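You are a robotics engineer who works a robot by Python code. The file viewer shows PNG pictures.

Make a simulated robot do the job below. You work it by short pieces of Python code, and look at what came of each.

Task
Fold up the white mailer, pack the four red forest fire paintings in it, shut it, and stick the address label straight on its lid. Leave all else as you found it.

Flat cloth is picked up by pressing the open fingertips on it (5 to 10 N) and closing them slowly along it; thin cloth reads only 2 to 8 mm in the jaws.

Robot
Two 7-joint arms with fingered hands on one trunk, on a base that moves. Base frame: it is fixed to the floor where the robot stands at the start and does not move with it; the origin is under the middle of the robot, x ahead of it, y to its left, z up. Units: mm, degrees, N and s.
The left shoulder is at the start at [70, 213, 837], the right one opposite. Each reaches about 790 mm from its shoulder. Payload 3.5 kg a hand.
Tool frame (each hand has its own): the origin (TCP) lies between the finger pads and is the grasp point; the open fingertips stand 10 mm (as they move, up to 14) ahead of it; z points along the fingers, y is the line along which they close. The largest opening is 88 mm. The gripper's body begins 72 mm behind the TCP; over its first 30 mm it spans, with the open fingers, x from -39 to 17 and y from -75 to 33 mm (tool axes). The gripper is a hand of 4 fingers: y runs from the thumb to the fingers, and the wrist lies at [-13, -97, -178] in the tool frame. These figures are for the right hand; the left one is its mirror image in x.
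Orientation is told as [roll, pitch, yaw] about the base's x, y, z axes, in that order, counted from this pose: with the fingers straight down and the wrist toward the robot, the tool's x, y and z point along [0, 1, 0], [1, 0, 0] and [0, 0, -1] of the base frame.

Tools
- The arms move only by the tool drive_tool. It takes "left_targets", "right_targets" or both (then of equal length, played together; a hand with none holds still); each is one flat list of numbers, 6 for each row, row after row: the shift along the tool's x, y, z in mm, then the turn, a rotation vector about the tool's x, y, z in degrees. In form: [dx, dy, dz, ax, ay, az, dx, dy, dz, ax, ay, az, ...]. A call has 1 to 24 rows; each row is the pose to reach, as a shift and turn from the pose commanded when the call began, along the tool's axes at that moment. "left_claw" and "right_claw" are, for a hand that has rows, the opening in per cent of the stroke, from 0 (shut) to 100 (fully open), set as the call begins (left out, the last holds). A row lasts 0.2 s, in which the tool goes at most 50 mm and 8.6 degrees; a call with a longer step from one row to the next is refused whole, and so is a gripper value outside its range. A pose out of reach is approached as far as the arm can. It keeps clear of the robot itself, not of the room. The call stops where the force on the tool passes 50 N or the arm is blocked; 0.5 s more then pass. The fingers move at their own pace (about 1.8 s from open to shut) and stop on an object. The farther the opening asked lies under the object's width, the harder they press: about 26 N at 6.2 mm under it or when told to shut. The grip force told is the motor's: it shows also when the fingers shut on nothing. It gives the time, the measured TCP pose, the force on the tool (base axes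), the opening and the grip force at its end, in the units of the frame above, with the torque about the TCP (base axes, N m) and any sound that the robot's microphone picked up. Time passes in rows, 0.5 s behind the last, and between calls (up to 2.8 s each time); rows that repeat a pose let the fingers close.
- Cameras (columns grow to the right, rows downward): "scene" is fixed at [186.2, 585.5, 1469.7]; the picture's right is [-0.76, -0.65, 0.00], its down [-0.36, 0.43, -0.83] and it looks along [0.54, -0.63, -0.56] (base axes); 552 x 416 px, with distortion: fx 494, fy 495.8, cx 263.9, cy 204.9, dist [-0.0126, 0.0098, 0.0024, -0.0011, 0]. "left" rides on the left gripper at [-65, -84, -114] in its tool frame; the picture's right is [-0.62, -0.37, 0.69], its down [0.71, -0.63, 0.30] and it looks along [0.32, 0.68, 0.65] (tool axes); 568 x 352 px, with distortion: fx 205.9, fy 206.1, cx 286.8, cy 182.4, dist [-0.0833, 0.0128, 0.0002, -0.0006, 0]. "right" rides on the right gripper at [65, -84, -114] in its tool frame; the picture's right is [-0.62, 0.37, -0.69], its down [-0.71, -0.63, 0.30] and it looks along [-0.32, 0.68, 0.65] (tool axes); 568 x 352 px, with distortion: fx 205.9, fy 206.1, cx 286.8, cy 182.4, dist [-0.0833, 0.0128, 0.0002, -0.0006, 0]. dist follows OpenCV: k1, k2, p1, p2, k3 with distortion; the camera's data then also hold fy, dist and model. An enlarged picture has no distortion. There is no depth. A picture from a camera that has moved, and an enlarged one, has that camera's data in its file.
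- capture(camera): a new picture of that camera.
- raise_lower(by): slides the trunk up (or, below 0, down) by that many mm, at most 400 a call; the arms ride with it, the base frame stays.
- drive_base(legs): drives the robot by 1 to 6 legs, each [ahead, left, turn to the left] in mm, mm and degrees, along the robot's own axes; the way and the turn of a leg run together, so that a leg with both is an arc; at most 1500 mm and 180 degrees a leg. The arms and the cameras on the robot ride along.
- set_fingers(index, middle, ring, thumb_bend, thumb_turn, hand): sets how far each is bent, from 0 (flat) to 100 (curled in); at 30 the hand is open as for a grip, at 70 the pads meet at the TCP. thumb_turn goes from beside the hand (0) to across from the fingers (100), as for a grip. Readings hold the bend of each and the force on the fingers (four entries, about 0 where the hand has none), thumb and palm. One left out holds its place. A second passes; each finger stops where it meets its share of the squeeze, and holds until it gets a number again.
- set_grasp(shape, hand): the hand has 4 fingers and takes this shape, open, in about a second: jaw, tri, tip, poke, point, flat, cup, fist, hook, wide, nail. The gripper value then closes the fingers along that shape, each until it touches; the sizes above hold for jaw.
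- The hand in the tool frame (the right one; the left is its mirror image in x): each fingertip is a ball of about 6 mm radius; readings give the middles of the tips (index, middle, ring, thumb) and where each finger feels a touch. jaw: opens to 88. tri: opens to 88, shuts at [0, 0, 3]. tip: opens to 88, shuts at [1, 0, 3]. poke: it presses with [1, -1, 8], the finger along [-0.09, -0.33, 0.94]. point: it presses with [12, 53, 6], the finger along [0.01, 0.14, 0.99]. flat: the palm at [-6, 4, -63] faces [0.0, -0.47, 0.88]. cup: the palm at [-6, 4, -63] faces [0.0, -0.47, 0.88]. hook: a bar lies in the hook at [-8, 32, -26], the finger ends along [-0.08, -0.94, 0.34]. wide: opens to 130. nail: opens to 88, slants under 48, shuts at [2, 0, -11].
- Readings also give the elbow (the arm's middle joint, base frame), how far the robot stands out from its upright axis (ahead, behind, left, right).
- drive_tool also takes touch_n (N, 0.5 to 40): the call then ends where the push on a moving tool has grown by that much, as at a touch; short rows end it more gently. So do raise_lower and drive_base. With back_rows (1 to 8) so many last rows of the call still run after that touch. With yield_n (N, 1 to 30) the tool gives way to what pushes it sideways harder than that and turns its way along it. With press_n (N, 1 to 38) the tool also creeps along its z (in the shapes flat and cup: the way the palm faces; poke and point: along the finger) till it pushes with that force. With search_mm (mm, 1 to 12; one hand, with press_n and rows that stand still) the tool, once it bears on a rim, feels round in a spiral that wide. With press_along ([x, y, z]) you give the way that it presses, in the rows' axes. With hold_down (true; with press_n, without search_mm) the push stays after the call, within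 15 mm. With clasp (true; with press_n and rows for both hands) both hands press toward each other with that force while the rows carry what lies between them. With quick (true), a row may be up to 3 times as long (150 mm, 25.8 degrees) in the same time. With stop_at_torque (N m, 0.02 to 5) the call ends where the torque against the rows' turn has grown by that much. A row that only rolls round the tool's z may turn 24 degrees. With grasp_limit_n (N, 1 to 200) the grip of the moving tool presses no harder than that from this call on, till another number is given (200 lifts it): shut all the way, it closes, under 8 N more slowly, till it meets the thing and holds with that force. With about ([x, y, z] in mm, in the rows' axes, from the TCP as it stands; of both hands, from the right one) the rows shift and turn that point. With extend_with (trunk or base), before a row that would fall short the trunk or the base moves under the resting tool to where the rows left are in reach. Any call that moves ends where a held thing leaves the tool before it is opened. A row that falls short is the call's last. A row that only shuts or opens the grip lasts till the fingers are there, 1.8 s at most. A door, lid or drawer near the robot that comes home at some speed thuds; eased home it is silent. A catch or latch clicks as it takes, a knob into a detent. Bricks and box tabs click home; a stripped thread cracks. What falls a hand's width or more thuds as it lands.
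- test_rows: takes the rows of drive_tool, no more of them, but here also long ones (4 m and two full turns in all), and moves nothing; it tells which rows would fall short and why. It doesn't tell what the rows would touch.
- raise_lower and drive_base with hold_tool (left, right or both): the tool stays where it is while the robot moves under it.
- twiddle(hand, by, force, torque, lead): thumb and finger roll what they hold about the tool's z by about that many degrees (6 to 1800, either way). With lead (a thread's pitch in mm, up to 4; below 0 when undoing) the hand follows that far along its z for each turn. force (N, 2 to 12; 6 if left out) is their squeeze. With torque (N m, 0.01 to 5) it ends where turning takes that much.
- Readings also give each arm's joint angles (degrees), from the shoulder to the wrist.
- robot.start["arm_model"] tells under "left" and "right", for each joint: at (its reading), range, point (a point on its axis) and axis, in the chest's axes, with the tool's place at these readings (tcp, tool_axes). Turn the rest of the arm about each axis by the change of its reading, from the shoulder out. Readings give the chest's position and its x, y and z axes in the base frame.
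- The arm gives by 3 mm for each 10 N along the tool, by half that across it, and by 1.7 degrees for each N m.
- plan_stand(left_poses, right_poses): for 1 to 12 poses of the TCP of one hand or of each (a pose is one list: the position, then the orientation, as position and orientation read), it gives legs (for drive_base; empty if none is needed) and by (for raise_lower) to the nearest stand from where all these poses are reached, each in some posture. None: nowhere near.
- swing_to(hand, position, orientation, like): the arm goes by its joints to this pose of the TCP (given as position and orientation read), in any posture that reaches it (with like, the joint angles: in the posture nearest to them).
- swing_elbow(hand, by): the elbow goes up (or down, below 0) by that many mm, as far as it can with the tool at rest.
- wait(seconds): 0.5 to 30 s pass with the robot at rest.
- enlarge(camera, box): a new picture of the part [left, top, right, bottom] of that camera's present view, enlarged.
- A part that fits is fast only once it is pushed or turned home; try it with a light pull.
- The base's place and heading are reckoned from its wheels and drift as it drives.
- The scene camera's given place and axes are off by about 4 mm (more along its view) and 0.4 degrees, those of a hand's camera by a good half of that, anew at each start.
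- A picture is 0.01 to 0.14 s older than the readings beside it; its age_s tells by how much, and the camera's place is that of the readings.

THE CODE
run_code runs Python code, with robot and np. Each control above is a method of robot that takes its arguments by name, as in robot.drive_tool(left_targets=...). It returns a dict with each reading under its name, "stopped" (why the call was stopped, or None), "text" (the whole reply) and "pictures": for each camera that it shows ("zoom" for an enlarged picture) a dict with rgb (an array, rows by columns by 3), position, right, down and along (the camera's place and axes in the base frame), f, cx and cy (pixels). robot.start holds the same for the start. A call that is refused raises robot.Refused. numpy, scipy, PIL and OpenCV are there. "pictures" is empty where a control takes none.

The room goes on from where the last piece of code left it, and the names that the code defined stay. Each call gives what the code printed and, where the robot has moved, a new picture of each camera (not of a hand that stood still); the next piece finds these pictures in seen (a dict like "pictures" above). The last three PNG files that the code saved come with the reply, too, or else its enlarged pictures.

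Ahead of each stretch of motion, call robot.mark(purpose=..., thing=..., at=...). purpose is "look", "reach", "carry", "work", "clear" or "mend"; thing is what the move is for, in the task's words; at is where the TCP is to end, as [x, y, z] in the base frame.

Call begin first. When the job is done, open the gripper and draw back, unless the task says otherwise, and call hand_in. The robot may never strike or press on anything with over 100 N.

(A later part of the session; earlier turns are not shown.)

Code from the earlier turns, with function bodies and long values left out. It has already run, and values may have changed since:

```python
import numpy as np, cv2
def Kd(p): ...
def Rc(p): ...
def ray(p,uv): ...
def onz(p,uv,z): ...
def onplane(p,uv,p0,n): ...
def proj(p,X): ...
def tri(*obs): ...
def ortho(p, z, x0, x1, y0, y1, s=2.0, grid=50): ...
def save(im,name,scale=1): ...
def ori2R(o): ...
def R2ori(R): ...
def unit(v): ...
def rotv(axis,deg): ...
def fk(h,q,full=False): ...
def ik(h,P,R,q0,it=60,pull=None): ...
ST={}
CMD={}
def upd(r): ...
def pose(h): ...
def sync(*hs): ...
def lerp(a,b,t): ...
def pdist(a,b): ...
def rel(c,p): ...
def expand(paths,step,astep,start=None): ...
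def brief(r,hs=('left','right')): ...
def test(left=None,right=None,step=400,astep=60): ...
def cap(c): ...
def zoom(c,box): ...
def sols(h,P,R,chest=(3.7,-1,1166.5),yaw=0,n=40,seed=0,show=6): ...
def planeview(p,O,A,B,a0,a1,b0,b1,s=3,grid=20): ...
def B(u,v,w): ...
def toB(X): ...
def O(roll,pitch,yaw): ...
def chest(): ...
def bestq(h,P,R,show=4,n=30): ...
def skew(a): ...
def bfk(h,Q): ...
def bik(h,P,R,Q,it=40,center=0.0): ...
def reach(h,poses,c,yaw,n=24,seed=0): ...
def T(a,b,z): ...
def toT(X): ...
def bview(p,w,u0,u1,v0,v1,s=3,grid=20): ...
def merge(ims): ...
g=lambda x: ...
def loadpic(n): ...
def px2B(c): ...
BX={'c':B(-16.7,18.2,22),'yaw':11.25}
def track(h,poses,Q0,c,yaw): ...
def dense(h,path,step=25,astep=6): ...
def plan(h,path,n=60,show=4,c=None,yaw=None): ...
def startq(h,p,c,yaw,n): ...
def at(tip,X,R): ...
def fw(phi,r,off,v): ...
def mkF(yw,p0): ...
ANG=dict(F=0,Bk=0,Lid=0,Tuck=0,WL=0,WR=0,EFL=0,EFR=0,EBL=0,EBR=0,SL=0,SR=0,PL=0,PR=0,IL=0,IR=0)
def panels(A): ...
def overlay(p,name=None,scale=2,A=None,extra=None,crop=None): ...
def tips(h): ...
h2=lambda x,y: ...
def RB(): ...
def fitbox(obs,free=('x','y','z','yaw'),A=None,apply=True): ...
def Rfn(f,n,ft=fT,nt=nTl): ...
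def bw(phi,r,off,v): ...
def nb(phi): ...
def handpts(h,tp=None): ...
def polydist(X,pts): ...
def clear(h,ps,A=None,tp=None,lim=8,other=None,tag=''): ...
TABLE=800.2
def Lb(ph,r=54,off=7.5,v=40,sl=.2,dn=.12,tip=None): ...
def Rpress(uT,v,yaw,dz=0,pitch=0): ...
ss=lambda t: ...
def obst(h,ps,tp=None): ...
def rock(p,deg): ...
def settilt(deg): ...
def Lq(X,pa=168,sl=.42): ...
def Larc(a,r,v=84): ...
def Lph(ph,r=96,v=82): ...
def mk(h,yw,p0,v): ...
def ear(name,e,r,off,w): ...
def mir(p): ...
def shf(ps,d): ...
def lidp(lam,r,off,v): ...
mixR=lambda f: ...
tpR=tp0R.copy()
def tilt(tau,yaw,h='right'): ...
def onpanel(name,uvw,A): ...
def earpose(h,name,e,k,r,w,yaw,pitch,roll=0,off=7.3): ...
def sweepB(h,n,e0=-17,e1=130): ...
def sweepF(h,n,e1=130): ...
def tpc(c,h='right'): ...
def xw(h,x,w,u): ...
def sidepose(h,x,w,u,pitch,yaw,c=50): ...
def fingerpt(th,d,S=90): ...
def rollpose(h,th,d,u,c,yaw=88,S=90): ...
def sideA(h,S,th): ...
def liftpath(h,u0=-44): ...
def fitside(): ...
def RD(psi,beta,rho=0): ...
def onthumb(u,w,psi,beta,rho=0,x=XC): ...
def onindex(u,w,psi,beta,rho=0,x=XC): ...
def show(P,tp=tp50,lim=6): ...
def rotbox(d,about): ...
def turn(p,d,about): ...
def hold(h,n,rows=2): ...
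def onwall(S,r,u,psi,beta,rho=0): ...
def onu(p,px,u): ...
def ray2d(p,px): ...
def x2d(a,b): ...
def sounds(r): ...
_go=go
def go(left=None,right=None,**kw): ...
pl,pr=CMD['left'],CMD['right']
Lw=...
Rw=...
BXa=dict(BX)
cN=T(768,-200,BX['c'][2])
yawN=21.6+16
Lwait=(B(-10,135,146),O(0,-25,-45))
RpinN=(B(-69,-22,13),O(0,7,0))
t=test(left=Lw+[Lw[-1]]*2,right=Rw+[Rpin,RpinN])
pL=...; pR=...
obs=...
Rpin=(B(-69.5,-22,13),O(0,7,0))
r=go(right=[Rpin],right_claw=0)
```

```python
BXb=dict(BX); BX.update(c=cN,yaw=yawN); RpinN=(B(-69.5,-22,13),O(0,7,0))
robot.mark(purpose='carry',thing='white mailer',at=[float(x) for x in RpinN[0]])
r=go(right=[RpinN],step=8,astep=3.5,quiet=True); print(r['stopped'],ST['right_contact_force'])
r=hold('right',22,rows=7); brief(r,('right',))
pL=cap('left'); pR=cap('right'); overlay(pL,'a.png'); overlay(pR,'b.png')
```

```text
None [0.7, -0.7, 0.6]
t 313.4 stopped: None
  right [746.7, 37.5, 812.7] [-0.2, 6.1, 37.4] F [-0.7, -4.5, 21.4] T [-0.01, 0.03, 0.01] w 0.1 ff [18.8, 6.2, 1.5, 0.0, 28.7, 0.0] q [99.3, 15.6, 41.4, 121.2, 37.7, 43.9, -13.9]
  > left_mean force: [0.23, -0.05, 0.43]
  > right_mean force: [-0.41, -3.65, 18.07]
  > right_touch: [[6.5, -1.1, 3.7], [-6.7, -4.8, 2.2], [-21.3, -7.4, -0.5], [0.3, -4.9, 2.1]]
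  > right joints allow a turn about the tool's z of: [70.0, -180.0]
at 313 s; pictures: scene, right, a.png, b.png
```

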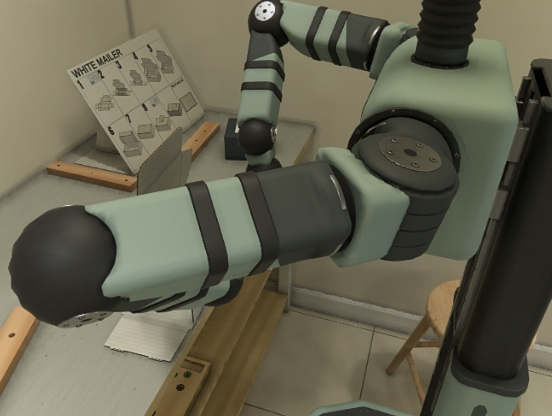

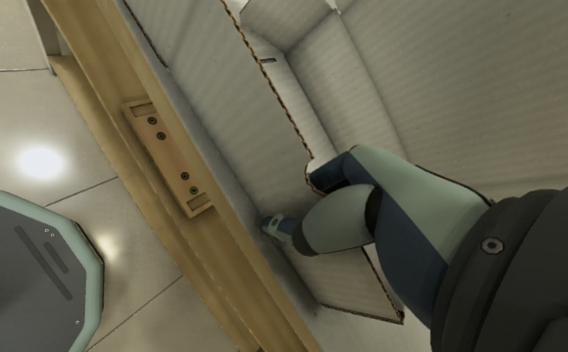

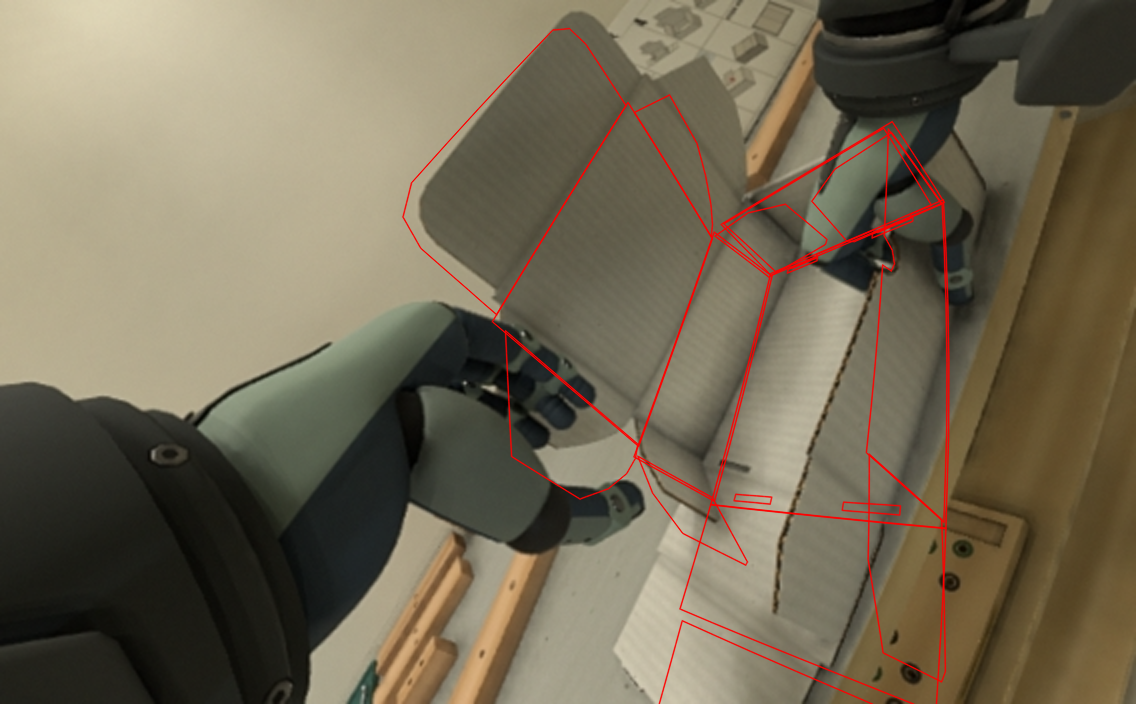

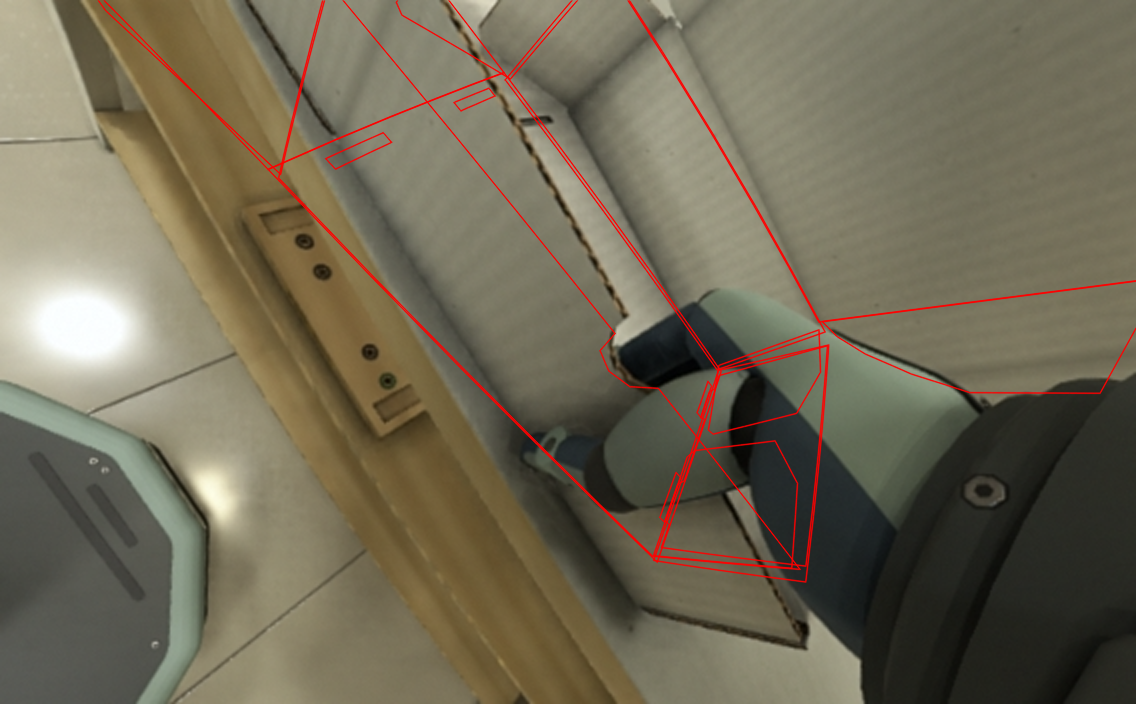

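```python
obs=[(pR,'floor',(48.5,101,0),h2(552,119)),(pR,'floor',(67,105,0),h2(568,108)),(pR,'Bk',(135.5,104.5),h2(668,22)),(pR,'floor',(-68,-108,-2),h2(641,610)),(pR,'SR',(-67.5,-176.3,-2.7),h2(807,648)),(pR,'floor',(-68,107,-2),h2(335,135)),(pR,'F',(-135,10,-1.3),h2(626,316)),
(pL,'floor',(48.5,101,0),h2(720,463)),(pL,'floor',(21.5,101,0),h2(749,470)),(pL,'EFL',(-118,166),h2(776,610)),(pL,'IL',(60.5,249),h2(614,651)),(pL,'Lid',(265,96.8),h2(499,292)),(pL,'Lid',(265,-96.8),h2(646,76)),(pL,'EBL',(73,166),h2(715,520)),(pL,'floor',(-68,-108,-2),h2(986,186)),(pL,'Bk',(135.5,104.5),h2(637,418))]
BX['yaw']=26
fitbox(obs,free=('x','y','yaw','F','Bk','Lid','EBL','EFL'))
print(toT(BX['c']),toB(pose('right')[0]),toT(B(-60.5,249,0)),toT(pose('right')[0]))
for px in ((880,600),(925,470),(985,300)): print(toT(onz(pL,h2(*px),TABLE)).round(1))
overlay(pL,'a.png'); overlay(pR,'b.png')
```

```text
{'x': 796.9, 'y': 86.9, 'yaw': 25.3, 'F': 94.3, 'Bk': 83.8, 'Lid': 18.0, 'EBL': 51.4, 'EFL': -6.2} res [3.8 4.5 2.8 4.4 3.6 4.9 0.2 1.9 1.3 0.3 1.3 3.9 3.4 0.5 1.5 4.4]
[ 772.905397   -212.59066819  802.79999   ] [-66.47817762 -23.15962816   9.90001   ] [696.38762679  31.96255883 802.79999   ] [ 708.06877274 -240.01198527  812.7       ]
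[687.5 -75.6 800.2]
[ 691.2 -139.   800.2]
[ 692.3 -237.7  800.2]
at 313 s; pictures: a.png, b.png
```

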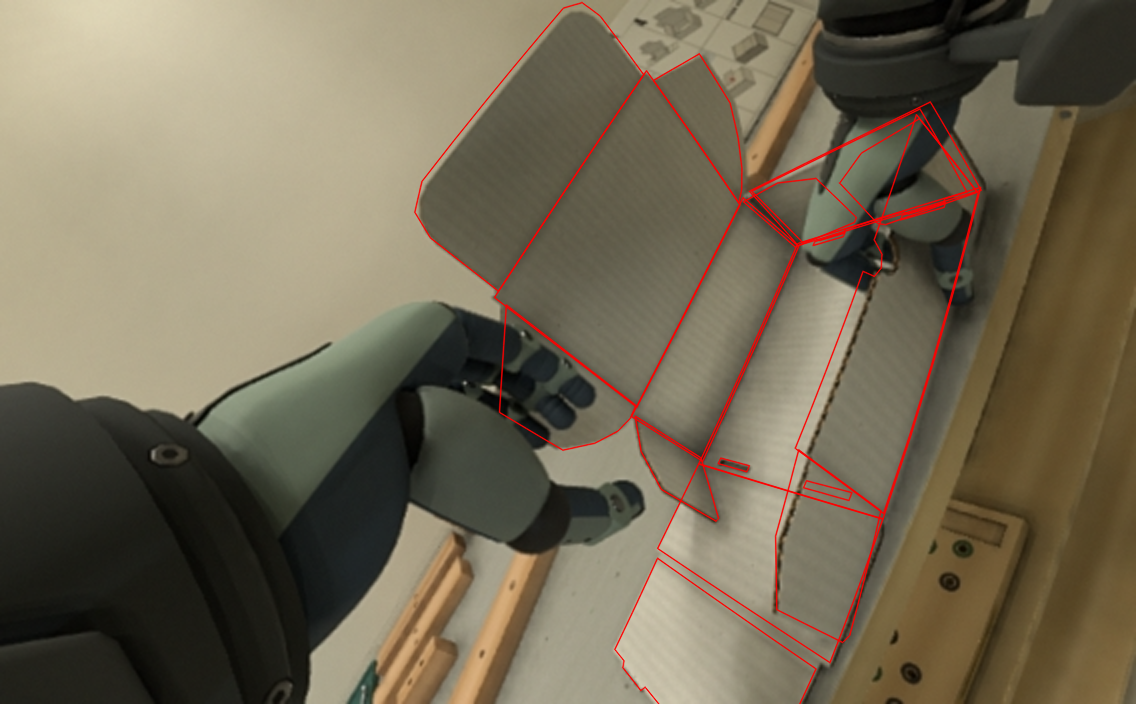

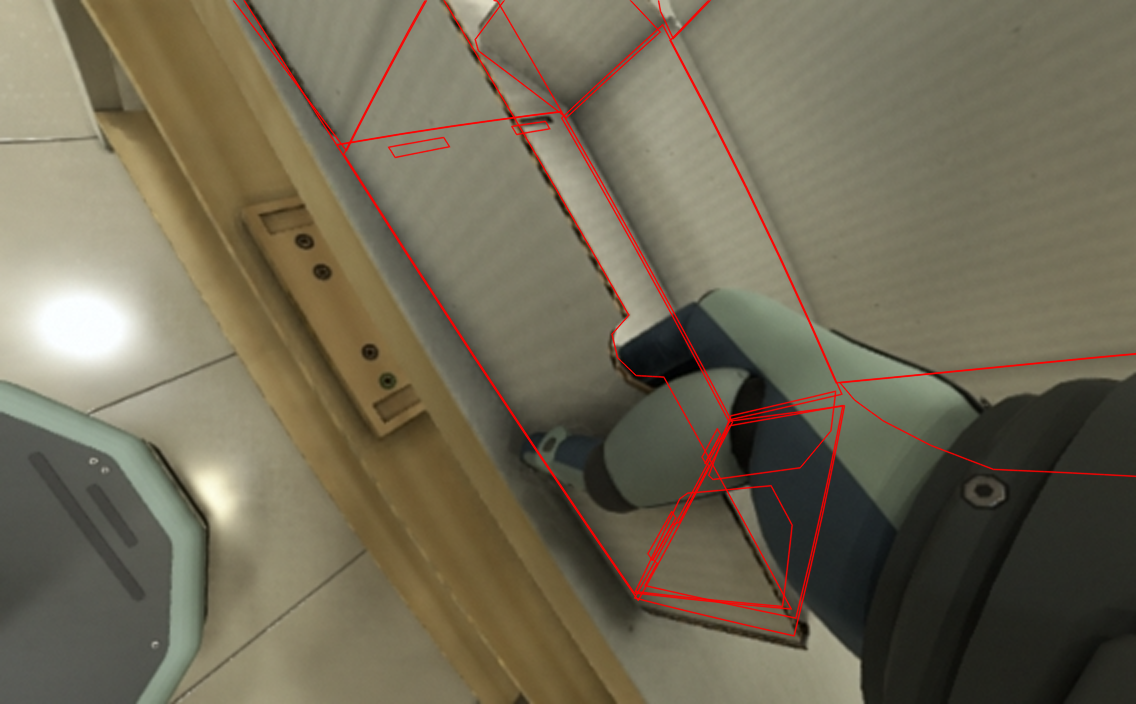

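```python
import inspect
print(BX, ANG)
for h in ('left','right'):
    print(h, pose(h), CMD[h])
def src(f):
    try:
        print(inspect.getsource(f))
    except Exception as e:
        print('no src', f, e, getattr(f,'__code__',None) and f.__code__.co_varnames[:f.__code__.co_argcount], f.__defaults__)
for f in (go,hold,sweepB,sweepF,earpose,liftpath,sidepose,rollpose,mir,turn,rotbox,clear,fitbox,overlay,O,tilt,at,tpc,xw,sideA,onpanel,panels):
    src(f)
p=cap('scene'); save(p['rgb'],'s.png',2)
p=cap('left'); save(p['rgb'],'l.png',2)
p=cap('right'); save(p['rgb'],'r.png',2)
```

```text
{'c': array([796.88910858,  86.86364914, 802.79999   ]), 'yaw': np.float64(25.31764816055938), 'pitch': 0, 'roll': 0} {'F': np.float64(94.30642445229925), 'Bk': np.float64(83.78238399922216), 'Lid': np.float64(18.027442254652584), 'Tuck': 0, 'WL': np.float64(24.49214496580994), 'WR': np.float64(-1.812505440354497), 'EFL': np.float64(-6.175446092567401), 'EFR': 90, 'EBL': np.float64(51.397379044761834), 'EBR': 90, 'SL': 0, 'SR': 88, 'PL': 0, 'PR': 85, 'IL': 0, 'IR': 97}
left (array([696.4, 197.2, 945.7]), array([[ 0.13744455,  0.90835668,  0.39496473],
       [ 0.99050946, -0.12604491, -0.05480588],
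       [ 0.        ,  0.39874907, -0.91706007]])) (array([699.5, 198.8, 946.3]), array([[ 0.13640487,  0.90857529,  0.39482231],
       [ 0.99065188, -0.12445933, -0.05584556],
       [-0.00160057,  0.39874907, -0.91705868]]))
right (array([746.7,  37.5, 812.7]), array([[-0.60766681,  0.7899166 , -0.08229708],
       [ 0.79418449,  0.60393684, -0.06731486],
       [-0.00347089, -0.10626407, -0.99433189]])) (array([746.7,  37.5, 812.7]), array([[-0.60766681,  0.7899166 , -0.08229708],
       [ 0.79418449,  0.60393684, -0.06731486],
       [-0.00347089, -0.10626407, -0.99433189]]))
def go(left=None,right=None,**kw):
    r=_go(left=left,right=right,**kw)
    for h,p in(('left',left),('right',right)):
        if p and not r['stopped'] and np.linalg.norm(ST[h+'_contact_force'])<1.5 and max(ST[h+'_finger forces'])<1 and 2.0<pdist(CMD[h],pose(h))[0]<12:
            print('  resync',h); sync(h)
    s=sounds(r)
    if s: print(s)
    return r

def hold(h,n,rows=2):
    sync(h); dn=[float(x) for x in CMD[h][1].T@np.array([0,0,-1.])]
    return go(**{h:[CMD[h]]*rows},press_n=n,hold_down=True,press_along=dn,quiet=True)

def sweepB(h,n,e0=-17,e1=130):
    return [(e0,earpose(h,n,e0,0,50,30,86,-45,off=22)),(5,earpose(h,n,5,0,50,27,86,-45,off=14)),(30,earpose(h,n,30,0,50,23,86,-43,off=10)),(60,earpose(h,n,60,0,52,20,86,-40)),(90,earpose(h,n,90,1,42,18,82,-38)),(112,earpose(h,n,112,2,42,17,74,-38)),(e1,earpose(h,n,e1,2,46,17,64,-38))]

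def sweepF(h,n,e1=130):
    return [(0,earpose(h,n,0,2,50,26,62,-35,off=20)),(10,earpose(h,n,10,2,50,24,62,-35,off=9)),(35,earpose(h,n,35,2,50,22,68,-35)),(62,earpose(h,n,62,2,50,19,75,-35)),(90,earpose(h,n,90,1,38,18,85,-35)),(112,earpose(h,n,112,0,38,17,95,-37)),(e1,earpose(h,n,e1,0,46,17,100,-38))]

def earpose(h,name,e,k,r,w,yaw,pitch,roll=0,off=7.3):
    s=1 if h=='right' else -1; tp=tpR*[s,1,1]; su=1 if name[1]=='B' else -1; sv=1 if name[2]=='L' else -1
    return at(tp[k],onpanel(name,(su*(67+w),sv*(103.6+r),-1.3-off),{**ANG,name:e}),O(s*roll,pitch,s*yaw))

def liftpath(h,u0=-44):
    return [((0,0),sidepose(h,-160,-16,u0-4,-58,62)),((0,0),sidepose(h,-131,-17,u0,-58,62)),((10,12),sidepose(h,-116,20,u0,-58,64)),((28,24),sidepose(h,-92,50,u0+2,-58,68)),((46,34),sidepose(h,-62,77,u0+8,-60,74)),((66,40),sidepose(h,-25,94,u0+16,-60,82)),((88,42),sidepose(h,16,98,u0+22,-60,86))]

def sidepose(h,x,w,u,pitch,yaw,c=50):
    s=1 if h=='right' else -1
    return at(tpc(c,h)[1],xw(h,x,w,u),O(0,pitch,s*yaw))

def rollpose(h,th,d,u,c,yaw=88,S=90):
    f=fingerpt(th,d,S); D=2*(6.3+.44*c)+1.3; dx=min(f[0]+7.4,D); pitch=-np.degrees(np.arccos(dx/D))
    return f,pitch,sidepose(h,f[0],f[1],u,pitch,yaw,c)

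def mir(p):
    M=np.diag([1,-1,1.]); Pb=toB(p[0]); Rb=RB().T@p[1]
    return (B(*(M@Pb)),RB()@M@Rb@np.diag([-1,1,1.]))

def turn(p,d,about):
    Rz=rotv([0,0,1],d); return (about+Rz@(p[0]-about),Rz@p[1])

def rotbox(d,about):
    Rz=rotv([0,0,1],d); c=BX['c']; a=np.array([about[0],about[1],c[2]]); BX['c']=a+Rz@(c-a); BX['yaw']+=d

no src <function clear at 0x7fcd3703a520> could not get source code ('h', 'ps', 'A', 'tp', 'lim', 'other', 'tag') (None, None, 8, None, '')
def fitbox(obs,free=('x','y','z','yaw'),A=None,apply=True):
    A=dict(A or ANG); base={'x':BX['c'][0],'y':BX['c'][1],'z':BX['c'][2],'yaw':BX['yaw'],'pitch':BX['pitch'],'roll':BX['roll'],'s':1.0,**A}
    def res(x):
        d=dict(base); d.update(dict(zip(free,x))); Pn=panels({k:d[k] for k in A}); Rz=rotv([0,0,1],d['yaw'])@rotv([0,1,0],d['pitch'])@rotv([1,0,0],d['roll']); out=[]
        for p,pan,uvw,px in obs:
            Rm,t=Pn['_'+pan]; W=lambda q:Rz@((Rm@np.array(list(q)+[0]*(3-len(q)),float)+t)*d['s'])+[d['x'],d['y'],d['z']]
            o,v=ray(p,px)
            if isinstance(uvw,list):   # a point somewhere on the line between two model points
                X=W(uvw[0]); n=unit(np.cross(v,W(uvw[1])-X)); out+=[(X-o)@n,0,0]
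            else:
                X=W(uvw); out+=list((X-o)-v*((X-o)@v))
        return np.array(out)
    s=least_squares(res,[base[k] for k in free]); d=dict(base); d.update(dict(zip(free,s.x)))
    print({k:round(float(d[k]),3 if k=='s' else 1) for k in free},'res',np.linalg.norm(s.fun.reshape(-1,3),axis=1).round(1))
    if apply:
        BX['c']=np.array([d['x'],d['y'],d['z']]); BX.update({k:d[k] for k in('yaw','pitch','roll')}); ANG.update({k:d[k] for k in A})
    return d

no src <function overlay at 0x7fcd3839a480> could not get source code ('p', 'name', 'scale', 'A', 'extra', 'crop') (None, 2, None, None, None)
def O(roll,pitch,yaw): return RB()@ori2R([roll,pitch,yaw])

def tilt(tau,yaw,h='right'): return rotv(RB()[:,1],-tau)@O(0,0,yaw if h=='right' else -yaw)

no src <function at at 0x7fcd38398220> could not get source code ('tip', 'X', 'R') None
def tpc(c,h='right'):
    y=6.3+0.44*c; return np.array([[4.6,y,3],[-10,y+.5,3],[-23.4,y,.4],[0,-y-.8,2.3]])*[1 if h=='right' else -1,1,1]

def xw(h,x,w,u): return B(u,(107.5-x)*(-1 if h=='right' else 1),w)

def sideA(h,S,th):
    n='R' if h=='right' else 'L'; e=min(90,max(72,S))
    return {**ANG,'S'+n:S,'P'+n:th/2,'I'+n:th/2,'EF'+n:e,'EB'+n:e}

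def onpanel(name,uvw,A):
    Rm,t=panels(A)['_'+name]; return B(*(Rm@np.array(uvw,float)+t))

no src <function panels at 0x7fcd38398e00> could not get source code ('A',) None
at 313 s; pictures: s.png, l.png, r.png
```

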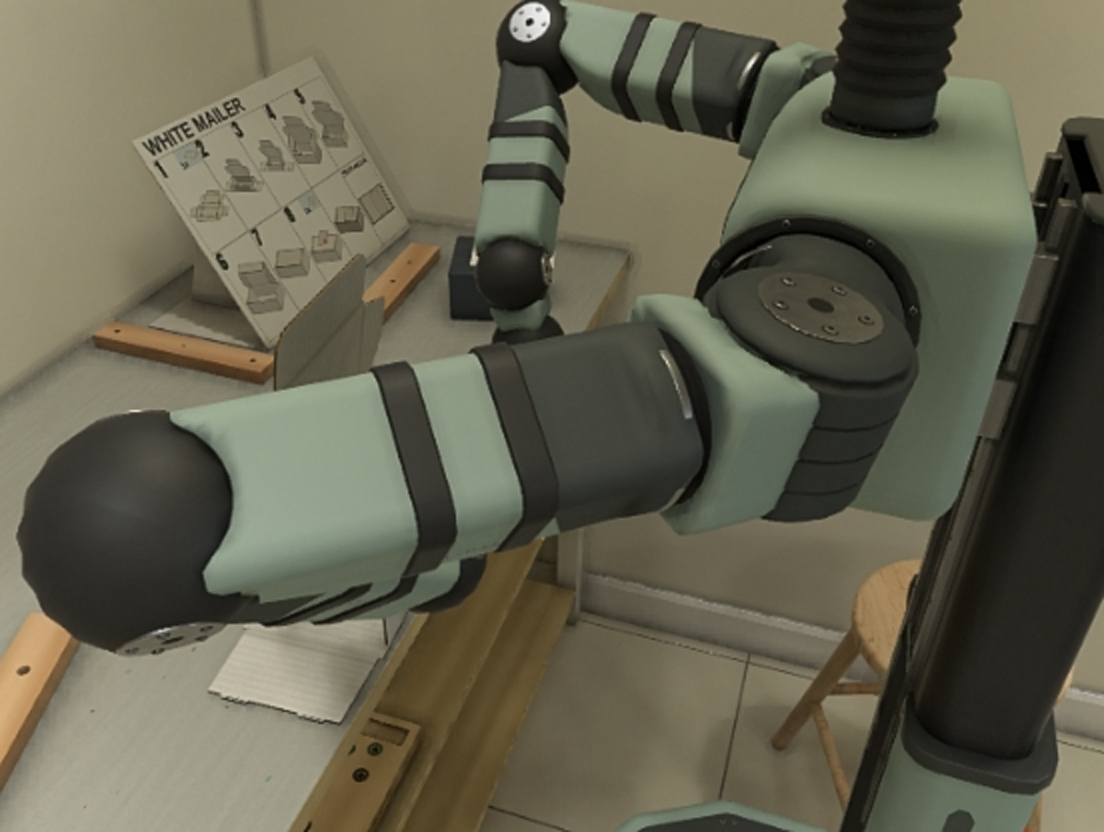

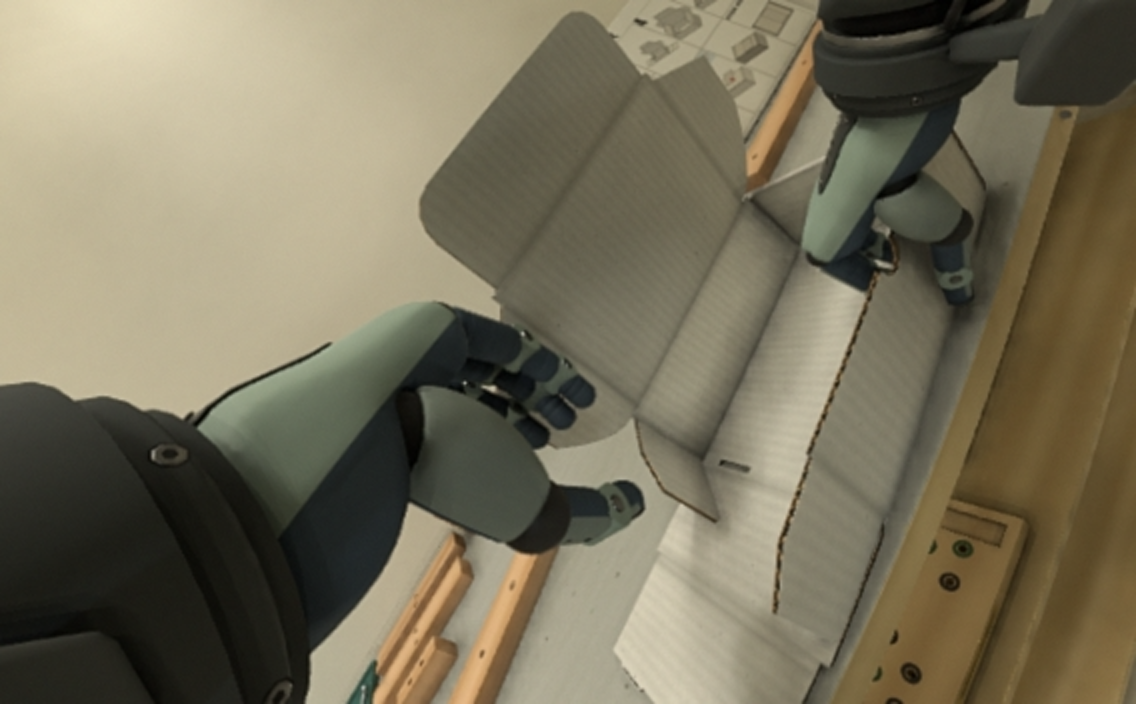

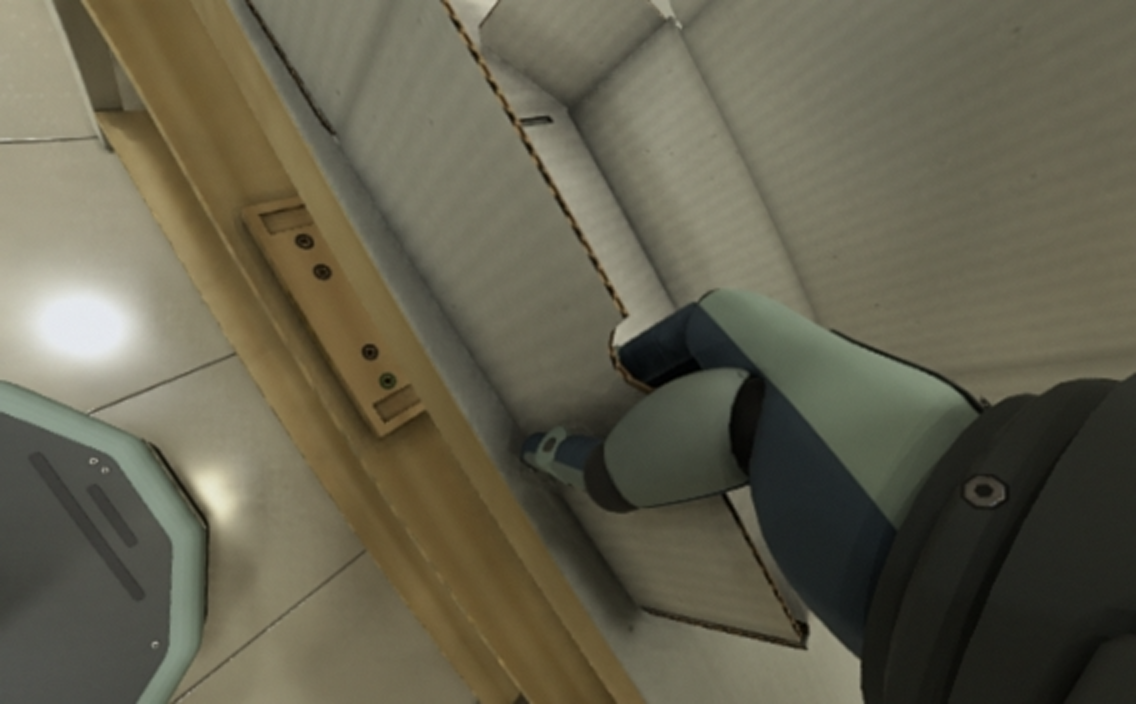

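```python
import copy
BX0=copy.deepcopy(BX); ANG0=dict(ANG)
Rp=pose('right')
rotbox(37.6-BX['yaw'],Rp[0]); print(BX,toT(BX['c']))
BX1=copy.deepcopy(BX)
h='left'
seq=[('B%d'%e,p) for e,p in sweepB(h,'EBL')[2:]]+[('F%d'%e,p) for e,p in sweepF(h,'EFL')]+[('L%d'%s[0],p) for s,p in liftpath(h)]+[('R%d'%th,rollpose(h,th,d,-10,50,89)[2]) for th,d in((60,33),(80,33),(100,34),(118,37))]+[('S1',sidepose(h,46,49,-10,-19,89.5)),('S2',sidepose(h,49,38,-10,-8,90))]
c,Rc=chest(); print(c,Rc.round(2))
sh=c+Rc@np.array([70,213,0.])
am=robot.start['arm_model']['left']
print({k:(v if k!='joints' else [(j['range'],j['point']) for j in v]) for k,v in am.items()} if isinstance(am,dict) else am)
wr=lambda h,p:p[0]+p[1]@np.array([13 if h=='left' else -13,-97,-178.])
for t,p in seq: print(t,toT(p[0]).round(),'wrist',toT(wr(h,p)).round())
print(plan(h,[p for t,p in seq[:5]]))
BX.update(copy.deepcopy(BX0))
```

```text
{'c': array([785.23923652,  96.41047211, 802.79999   ]), 'yaw': np.float64(37.6), 'pitch': 0, 'roll': 0} [ 765.58803983 -199.42565273  802.79999   ]
[ 358.2  -29.8 1204.3] [[ 0.93 -0.36  0.  ]
 [ 0.36  0.93  0.  ]
 [-0.   -0.    1.  ]]
{'at': [169.82, -12.81, -38.44, 91.36, -49.12, -40.56, 15.83], 'range': [[-66.0, 170.0], [-23.0, 147.0], [-147.0, 147.0], [2.0, 144.0], [-84.0, 84.0], [-115.0, 115.0], [-172.0, 172.0]], 'point': [[68.1, 146.1, 0.2], [68.1, 213.5, 0.2], [83.1, 194.0, 85.2], [141.2, 165.9, 283.5], [322.0, 295.4, 305.9], [391.2, 282.5, 289.5], [424.5, 282.5, 245.7]], 'axis': [[0.0, -1.0, 0.0008], [-0.9847, 0.0001, 0.1744], [-0.17, 0.221, -0.9603], [-0.5819, 0.764, 0.2788], [0.1888, -0.2065, 0.96], [-0.2173, -0.9622, -0.1643], [-0.6047, 0.0006, 0.7964]], 'slides': [False, False, False, False, False, False, False], 'tcp': [488.8, 269.8, 112.1], 'tool_axes': [[0.0, 1.0, -0.0008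], [1.0, 0.0, 0.0037], [0.0037, -0.0008, -1.0]]}
B30 [779. -36. 828.] wrist [725. 149. 892.]
B60 [759. -59. 828.] wrist [706. 123. 902.]
B90 [751. -88. 825.] wrist [687.  87. 906.]
B112 [ 744. -110.  822.] wrist [657.  54. 903.]
B130 [ 752. -128.  822.] wrist [637.  19. 902.]
F0 [622. -89. 828.] wrist [506.  51. 918.]
F10 [641. -83. 825.] wrist [524.  57. 915.]
F35 [663. -80. 821.] wrist [562.  71. 911.]
F62 [683. -87. 817.] wrist [601.  76. 907.]
F90 [ 698. -103.  818.] wrist [645.  71. 908.]
F112 [ 716. -113.  818.] wrist [694.  71. 901.]
F130 [ 723. -129.  817.] wrist [716.  58. 898.]
L0 [626.  50. 764.] wrist [495. 205. 776.]
L0 [638.  24. 763.] wrist [507. 178. 775.]
L10 [642.  10. 800.] wrist [517. 169. 812.]
L28 [651. -11. 830.] wrist [537. 156. 842.]
L46 [667. -37. 856.] wrist [570. 141. 861.]
L66 [686. -68. 873.] wrist [616. 122. 878.]
L88 [ 704. -105.  877.] wrist [647.  90. 882.]
R60 [ 719. -109.  877.] wrist [672.  86. 908.]
R80 [ 720. -113.  870.] wrist [676.  75. 934.]
R100 [ 720. -116.  861.] wrist [679.  64. 946.]
R118 [ 721. -117.  849.] wrist [681.  58. 945.]
S1 [ 721. -119.  845.] wrist [691.  28. 982.]
S2 [ 722. -121.  840.] wrist [ 7.010e+02 -1.000e+00  1.003e+03]
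  worst 38 [  67.   49.   50.   84.  -41.  -31. -108.] -> [  61.   42.   52.  106.  -45.   14. -123.]
  worst 37 [  63.   52.   59.   85.  -33.  -33. -112.] -> [  55.   45.   60.  107.  -40.   12. -126.]
  worst 37 [  68.   48.   46.   83.  -44.  -30. -106.] -> [  63.   41.   48.  106.  -47.   15. -122.]
  worst 37 [  58.   54.   68.   86.  -26.  -35. -116.] -> [  50.   46.   68.  107.  -35.   11. -128.]
[  66.9154805    49.24206353   49.75508216   83.8408357   -40.71872832
  -31.34232307 -107.72742099]
at 313 s; pictures: none, as the robot has not moved
```

```python
BX.update(copy.deepcopy(BX1))
tpL=tpR*[-1,1,1]
Pn=panels(ANG)
print({k:np.round(v,0).tolist() for k,v in Pn.items() if k in('WL',)})
def wingp(u,v=137,w=146,pitch=-50,yaw=-50,k=0): return at(tpL[k],B(u,v,w),O(0,pitch,yaw))
for u in (0,10,20,30):
    clear('left',wingp(u),tp=tpL,lim=30,tag='u%d'%u)
Lpre=wingp(5)
print(toT(Lpre[0]),toT(wr('left',Lpre)))
BX.update(copy.deepcopy(BX0))
sync('left')
for f in np.linspace(0,1,6):
    BX.update(copy.deepcopy(BX0)); rotbox(12.3*f,Rp[0])
    clear('left',lerp(CMD['left'],Lpre,f),tp=tpc(30,'left'),lim=40,tag='f%.1f'%f,other=(turn(Rp,8*f,Rp[0]),tpR))
BX.update(copy.deepcopy(BX0))
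t=test(left=[Lpre],right=[turn(Rp,12,Rp[0])]); print(t['text'])
print(ST['right_joint angles'],ST['left_joint angles'])
```

```text
{'WL': [[72.0, 96.0, 68.0], [67.0, 107.0, 71.0], [59.0, 121.0, 79.0], [48.0, 136.0, 95.0], [37.0, 150.0, 117.0], [28.0, 150.0, 162.0], [48.0, 96.0, 185.0]]}
u0 {'WL:ring2': 2, 'WL:middle2': 13, 'WL:ring1': 19, 'WL:thumb2': 21, 'WL:middle1': 25, 'WL:index2': 27}
u10 {'WL:ring2': -5, 'WL:middle2': 3, 'WL:thumb2': 12, 'WL:ring1': 15, 'WL:index2': 18, 'WL:middle1': 18, 'WL:index1': 28}
u20 {'WL:middle2': -6, 'WL:ring2': 3, 'WL:thumb2': 3, 'WL:index2': 9, 'WL:middle1': 13, 'WL:ring1': 15, 'WL:index1': 19, 'WL:thumb1': 27}
u30 {'WL:thumb2': -6, 'WL:index2': 0, 'WL:middle2': 0, 'WL:index1': 11, 'WL:middle1': 12, 'WL:ring2': 12, 'WL:ring1': 19, 'WL:thumb1': 19}
[733.90583242 -62.02706662 950.59714496] [576.44034408  59.8655797  990.7070285 ]
f0.0 {'WL:ring2': 36, 'WL:ring1': 39}
f0.2 {'WL:ring2': 27, 'WL:ring1': 35, 'WL:middle2': 35}
f0.4 {'WL:ring2': 18, 'WL:middle2': 27, 'WL:ring1': 31, 'WL:middle1': 37}
f0.6 {'WL:ring2': 8, 'WL:middle2': 18, 'WL:ring1': 27, 'WL:index2': 32, 'WL:middle1': 33}
f0.8 {'WL:ring2': -2, 'WL:middle2': 10, 'WL:index2': 24, 'WL:ring1': 25, 'WL:middle1': 30, 'WL:index1': 39, 'WL:thumb2': 39}
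f1.0 {'WL:ring2': -5, 'WL:middle2': 3, 'WL:index2': 17, 'WL:ring1': 24, 'WL:middle1': 27, 'WL:thumb2': 27, 'WL:index1': 33}
every row is in reach
left fingertips at the last pose, as now bent (base frame): [[722.0, 204.0, 967.0], [725.0, 218.0, 967.0], [727.0, 232.0, 970.0], [693.0, 216.0, 932.0]]
right fingertips at the last pose, as now bent (base frame): [[744.0, 41.0, 802.0], [753.0, 31.0, 804.0], [761.0, 20.0, 806.0], [740.0, 32.0, 804.0]]
every row is in reach
left fingertips at the last pose, as now bent (base frame): [[722.0, 204.0, 967.0], [725.0, 218.0, 967.0], [727.0, 232.0, 970.0], [693.0, 216.0, 932.0]]
right fingertips at the last pose, as now bent (base frame): [[744.0, 41.0, 802.0], [753.0, 31.0, 804.0], [761.0, 20.0, 806.0], [740.0, 32.0, 804.0]]
[99.3, 15.6, 41.4, 121.2, 37.7, 43.9, -13.9] [100.3, 45.9, 28.4, 143.4, -42.7, 55.4, -110.0]
at 313 s; pictures: scene
```

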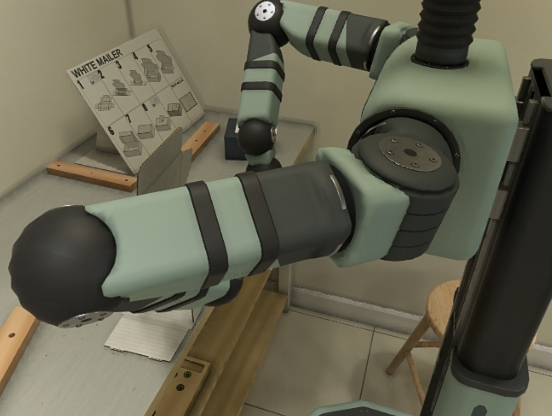

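```python
BX.update(copy.deepcopy(BX1))
def wingp(u,v=134,w=146,pitch=-55,yaw=-30,k=1): return at(tpL[k],B(u,v,w),O(0,pitch,yaw))
for u in (-5,10,20,30):
    clear('left',wingp(u),tp=tpL,lim=30,tag='u%d'%u,other=(turn(Rp,8,Rp[0]),tpR))
Lpre=wingp(-5)
print(toT(Lpre[0]),toT(wr('left',Lpre)))
t=test(left=[Lpre,wingp(100)]); print(t['text'][:200])
BX.update(copy.deepcopy(BX0))
for f in np.linspace(0,1,6):
    BX.update(copy.deepcopy(BX0)); rotbox(12.3*f,Rp[0])
    clear('left',lerp(CMD['left'],Lpre,f),tp=tpc(20,'left'),lim=40,tag='f%.1f'%f,other=(turn(Rp,8*f,Rp[0]),tpR))
BX.update(copy.deepcopy(BX0))
```

```text
u-5 {'WL:ring2': 22}
u10 {'WL:ring2': 8, 'WL:middle2': 19, 'WL:ring1': 23, 'WL:thumb2': 27}
u20 {'WL:ring2': 0, 'WL:middle2': 10, 'WL:ring1': 15, 'WL:thumb2': 18, 'WL:middle1': 22, 'WL:index2': 23}
u30 {'WL:ring2': -7, 'WL:middle2': 2, 'WL:ring1': 9, 'WL:thumb2': 9, 'WL:middle1': 13, 'WL:index2': 14, 'WL:index1': 25, 'WL:thumb1': 30}
[719.17487064 -81.9606749  949.43109408] [526.85768355 -20.61263754 972.06995146]
left hand would fall short: row 1 (row 1: joint 4, 5, 7 at its end (1 is at the shoulder); short by 6.0 mm and 18.0 degrees; another posture of the arm reaches the last pose; with extend_with the robot looks for a place from which the rows are in reach)
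left fingertips at the last pose, as now bent (base frame): [[800.0, 250.0, 968.0], [798.0, 264.0, 968.0], [794.0, 278.0, 970.0], [772.0, 251.0, 930.0]]
left hand would fall short: row 1 (row 1: joint 4, 5, 7 at its end (1 is at the shoulder); short by 6.0 mm and 18.0 degrees; another posture of the arm reaches the last pose; with extend_with the robo
f0.0 {'WL:ring2': 38}
f0.2 {'WL:ring2': 34, 'WL:ring1': 40}
f0.4 {'WL:ring2': 30, 'WL:middle2': 37, 'WL:ring1': 39}
f0.6 {'WL:ring2': 25, 'WL:middle2': 33, 'WL:ring1': 38}
f0.8 {'WL:ring2': 20, 'WL:middle2': 29, 'WL:ring1': 37}
f1.0 {'WL:ring2': 16, 'WL:middle2': 26, 'WL:ring1': 36, 'WL:index2': 38}
at 313 s; pictures: scene
```

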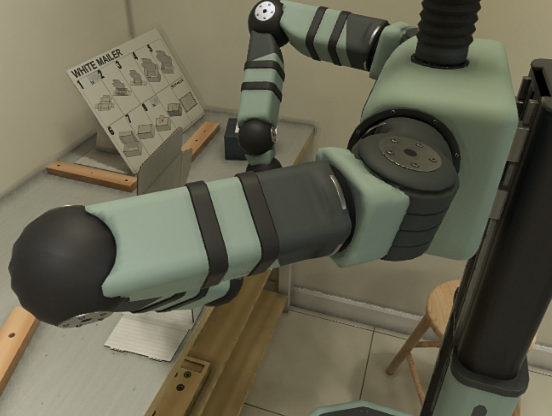

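```python
BX.update(copy.deepcopy(BX1))
def wingp(u,v=136,w=146,pitch=-45,yaw=-55,k=2): return at(tpL[k],B(u,v,w),O(0,pitch,yaw))
Lpre=wingp(12)
clear('left',Lpre,tp=tpL,lim=30,other=(turn(Rp,8,Rp[0]),tpR))
t=test(left=[Lpre,wingp(100)]); print(t['text'][:200])
BX.update(copy.deepcopy(BX0))
for f in np.linspace(0,1,6):
    BX.update(copy.deepcopy(BX0)); rotbox(12.3*f,Rp[0])
    clear('left',lerp(CMD['left'],Lpre,f),tp=tpc(20,'left'),lim=25,tag='f%.1f'%f,other=(turn(Rp,8*f,Rp[0]),tpR))
BX.update(copy.deepcopy(BX0))
if 'every row' in t['text']:
    CMD['right']=(Rp[0]-[0,0,6.5],Rp[1])
    R1=(Rp[0]+[0,0,2.5],Rp[1]); R2=turn(R1,7,R1[0])
    robot.mark(purpose='work',thing='white mailer (turn it so that its left panel overhangs)',at=[float(x) for x in R2[0]])
    L0=CMD['left']
    r=go(left=[lerp(L0,Lpre,f) for f in (.15,.3,.5,.7,.85,1)],right=[R1,R1,lerp(R1,R2,.33),lerp(R1,R2,.66),R2,R2],left_claw=8,touch_n=None) if False else go(left=[lerp(L0,Lpre,f) for f in (.15,.3,.5,.7,.85,1)],right=[R1,R1,lerp(R1,R2,.33),lerp(R1,R2,.66),R2,R2],left_claw=8)
    pl=cap('left'); overlay(pl,'l.png'); pr=cap('right'); overlay(pr,'r.png')
```

```text
{'WL:ring2': 14, 'WL:ring1': 21, 'WL:middle2': 27}
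every row is in reach
left fingertips at the last pose, as now bent (base frame): [[789.0, 234.0, 963.0], [793.0, 248.0, 963.0], [796.0, 262.0, 966.0], [758.0, 249.0, 930.0]]
every row is in reach
left fingertips at the last pose, as now bent (base frame): [[789.0, 234.0, 963.0], [793.0, 248.0, 963.0], [796.0, 262.0, 966.0], [758.0, 249.0, 930.0]]
f0.0 {}
f0.2 {}
f0.4 {}
f0.6 {'WL:ring2': 20}
f0.8 {'WL:ring2': 16}
f1.0 {'WL:ring2': 12, 'WL:ring1': 22, 'WL:middle2': 25}
t 315.8 stopped: None
  left [702.9, 192.5, 948.2] [-0.1, -45.5, -17.2] F [-0.4, -0.1, 1.0] T [-0.01, -0.01, 0.0] w 6.8 ff [0.1, 0.1, 0.0, 0.0, 0.0, 0.0] q [77.3, 51.3, 32.3, 135.2, -68.3, 21.0, -139.2]
  right [746.2, 38.4, 814.6] [0.0, 6.6, 44.5] F [-0.8, -0.5, 4.2] T [0.02, 0.01, -0.01] w 0.1 ff [17.9, 5.4, 0.2, 0.1, 24.4, 0.1] q [100.7, 18.1, 39.0, 122.0, 29.4, 41.8, -26.7]
  > right_touch: [[6.0, 0.8, 4.8], [-6.7, -4.0, 4.7], -, [1.7, -4.1, 1.3]]
  > left joints allow a turn about the tool's z of: [130.0, -50.0]
  > right joints allow a turn about the tool's z of: [90.0, -170.0]
  resync left
Traceback (most recent call last):
  File "code199", line 17, in <module>
    pl=cap('left'); overlay(pl,'l.png'); pr=cap('right'); overlay(pr,'r.png')
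                    ~~~~~~~^^^^^^^^^^^^
TypeError: 'numpy.ndarray' object is not callable
at 316 s; pictures: scene, right, left
```

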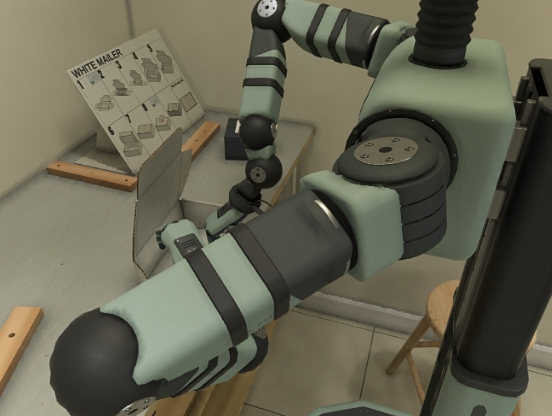

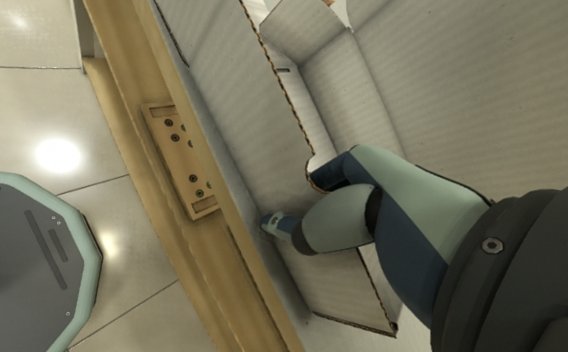

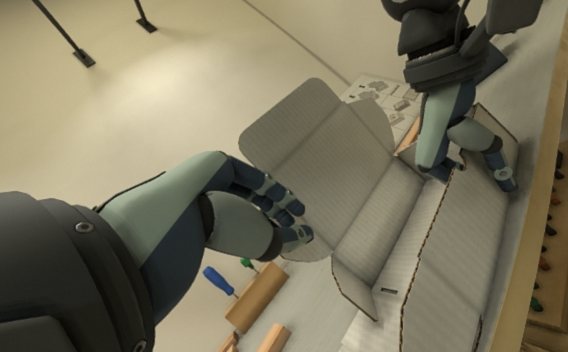

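```python
import types
def names(f):
    out=set(f.__code__.co_names)
    for k in f.__code__.co_consts:
        if isinstance(k,types.CodeType): out|=set(k.co_names)
    return out
g=globals()
print({n:type(g[n]).__name__ for n in names(overlay) if n in g})
print(type(overlay))
for fn in ('save','proj','cap','clear','panels','zoom'):
    print(fn,{n:type(g[n]).__name__ for n in names(g[fn]) if n in g})
```

```text
{'save': 'function', 'RB': 'function', 'panels': 'function', 'np': 'module', 'proj': 'function', 'ANG': 'dict', 'cv2': 'module', 'T': 'function', 'BX': 'dict'}
<class 'function'>
save {'cv2': 'module', 'Image': 'module', 'save': 'function', 'np': 'module'}
proj {'T': 'function', 'Kd': 'function', 'np': 'module', 'Rc': 'ndarray'}
cap {'robot': 'Robot'}
clear {'TABLE': 'float', 'panels': 'function', 'handpts': 'function', 'np': 'module', 'EDGE': 'float', 'toB': 'function', 'ANG': 'dict', 'polydist': 'function', 'T': 'function', 'nT': 'ndarray'}
panels {'T': 'function', 'np': 'module', 'HW': 'float', 'rotv': 'function'}
zoom {'robot': 'Robot'}
at 316 s; pictures: none, as the robot has not moved
```

```python
import dis
print([ (i.opname,i.argrepr) for i in dis.get_instructions(proj) if i.opname.startswith(('LOAD','BINARY','CALL'))][:60])
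print([ (i.opname,i.argrepr) for i in dis.get_instructions(ray) if i.opname.startswith(('LOAD','BINARY','CALL'))][:60])
FUNCS={k:v for k,v in globals().items() if isinstance(v,types.FunctionType)}
print(sorted(FUNCS))
```

```text
[('LOAD_GLOBAL', 'np'), ('LOAD_ATTR', 'atleast_2d'), ('LOAD_GLOBAL', 'np'), ('LOAD_ATTR', 'array'), ('LOAD_FAST', 'X'), ('LOAD_GLOBAL', 'float'), ('CALL', ''), ('CALL', ''), ('LOAD_GLOBAL', 'Kd + NULL'), ('LOAD_FAST', 'p'), ('CALL', ''), ('LOAD_FAST', 'X'), ('LOAD_GLOBAL', 'np'), ('LOAD_ATTR', 'array'), ('LOAD_FAST', 'p'), ('LOAD_CONST', "'position'"), ('BINARY_SUBSCR', ''), ('CALL', ''), ('BINARY_OP', '-'), ('LOAD_GLOBAL', 'Rc + NULL'), ('LOAD_FAST', 'p'), ('CALL', ''), ('LOAD_ATTR', 'T'), ('BINARY_OP', '@'), ('LOAD_FAST', 'c'), ('LOAD_CONST', 'None'), ('LOAD_CONST', 'None'), ('LOAD_CONST', '0'), ('BINARY_SUBSCR', ''), ('LOAD_FAST', 'c'), ('LOAD_CONST', 'None'), ('LOAD_CONST', 'None'), ('LOAD_CONST', '2'), ('BINARY_SUBSCR', ''), ('BINARY_OP', '/'), ('LOAD_CONST', 'None'), ('LOAD_CONST', 'None'), ('LOAD_CONST', '1'), ('BINARY_SUBSCR', ''), ('LOAD_FAST', 'c'), ('LOAD_CONST', 'None'), ('LOAD_CONST', 'None'), ('LOAD_CONST', '2'), ('BINARY_SUBSCR', ''), ('BINARY_OP', '/'), ('LOAD_FAST', 'x'), ('BINARY_OP', '*'), ('LOAD_FAST_LOAD_FAST', 'y, y'), ('BINARY_OP', '*'), ('BINARY_OP', '+'), ('LOAD_CONST', '1'), ('LOAD_FAST', 'd'), ('LOAD_CONST', '0'), ('BINARY_SUBSCR', ''), ('LOAD_FAST', 'r2'), ('BINARY_OP', '*'), ('BINARY_OP', '+'), ('LOAD_FAST', 'd'), ('LOAD_CONST', '1'), ('BINARY_SUBSCR', '')]
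[('LOAD_GLOBAL', 'Kd + NULL'), ('LOAD_FAST', 'p'), ('CALL', ''), ('LOAD_GLOBAL', 'cv2'), ('LOAD_ATTR', 'undistortPointsIter'), ('LOAD_GLOBAL', 'np'), ('LOAD_ATTR', 'array'), ('LOAD_FAST', 'uv'), ('LOAD_GLOBAL', 'float'), ('CALL', ''), ('LOAD_FAST_LOAD_FAST', 'K, d'), ('LOAD_CONST', 'None'), ('LOAD_CONST', 'None'), ('LOAD_CONST', '(3, 100, 1e-09)'), ('CALL', ''), ('LOAD_CONST', '(0, 0)'), ('BINARY_SUBSCR', ''), ('LOAD_GLOBAL', 'Rc + NULL'), ('LOAD_FAST', 'p'), ('CALL', ''), ('LOAD_ATTR', 'T'), ('LOAD_GLOBAL', 'np'), ('LOAD_ATTR', 'array'), ('LOAD_FAST', 'n'), ('LOAD_CONST', '0'), ('BINARY_SUBSCR', ''), ('LOAD_FAST', 'n'), ('LOAD_CONST', '1'), ('BINARY_SUBSCR', ''), ('LOAD_CONST', '1.0'), ('CALL', ''), ('BINARY_OP', '@'), ('LOAD_GLOBAL', 'np'), ('LOAD_ATTR', 'array'), ('LOAD_FAST', 'p'), ('LOAD_CONST', "'position'"), ('BINARY_SUBSCR', ''), ('LOAD_GLOBAL', 'float'), ('CALL', ''), ('LOAD_FAST', 'v'), ('LOAD_GLOBAL', 'np'), ('LOAD_ATTR', 'linalg'), ('LOAD_ATTR', 'norm + NULL|self'), ('LOAD_FAST', 'v'), ('CALL', ''), ('BINARY_OP', '/')]
['B', 'Kd', 'Larc', 'Lb', 'Lph', 'Lq', 'O', 'R2ori', 'RB', 'RD', 'Rfn', 'Rpress', 'T', '_go', 'at', 'bestq', 'bfk', 'bik', 'brief', 'bview', 'bw', 'cap', 'chest', 'clear', 'dense', 'ear', 'earpose', 'expand', 'fingerpt', 'fitbox', 'fitside', 'fk', 'fw', 'go', 'h2', 'handpts', 'hold', 'ik', 'least_squares', 'lerp', 'lidp', 'liftpath', 'loadpic', 'merge', 'mir', 'mixR', 'mk', 'mkF', 'names', 'nb', 'obst', 'onindex', 'onpanel', 'onplane', 'onthumb', 'onu', 'onwall', 'onz', 'ori2R', 'ortho', 'overlay', 'panels', 'pdist', 'plan', 'planeview', 'polydist', 'pose', 'proj', 'px2B', 'ray', 'ray2d', 'reach', 'rel', 'rock', 'rollpose', 'rotbox', 'rotv', 'save', 'settilt', 'shf', 'show', 'sideA', 'sidepose', 'skew', 'sols', 'sounds', 'src', 'ss', 'startq',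 'sweepB', 'sweepF', 'sync', 'test', 'tilt', 'tips', 'toB', 'toT', 'tpc', 'track', 'tri', 'turn', 'unit', 'upd', 'wingp', 'wr', 'x2d', 'xw', 'zoom']
at 316 s; pictures: none, as the robot has not moved
```

```python
def Rc(p):
    M=np.array([p['right'],p['down'],p['along']],float); U,_,Vt=np.linalg.svd(M); return U@Vt
FUNCS['Rc']=Rc
rotbox(10,Rp[0])
pl=cap('left'); overlay(pl,'l.png',scale=3,crop=(230,60,568,352)); pr=cap('right'); overlay(pr,'r.png',scale=3,crop=(120,0,460,352))
```

```text
at 316 s; pictures: l.png, r.png
```

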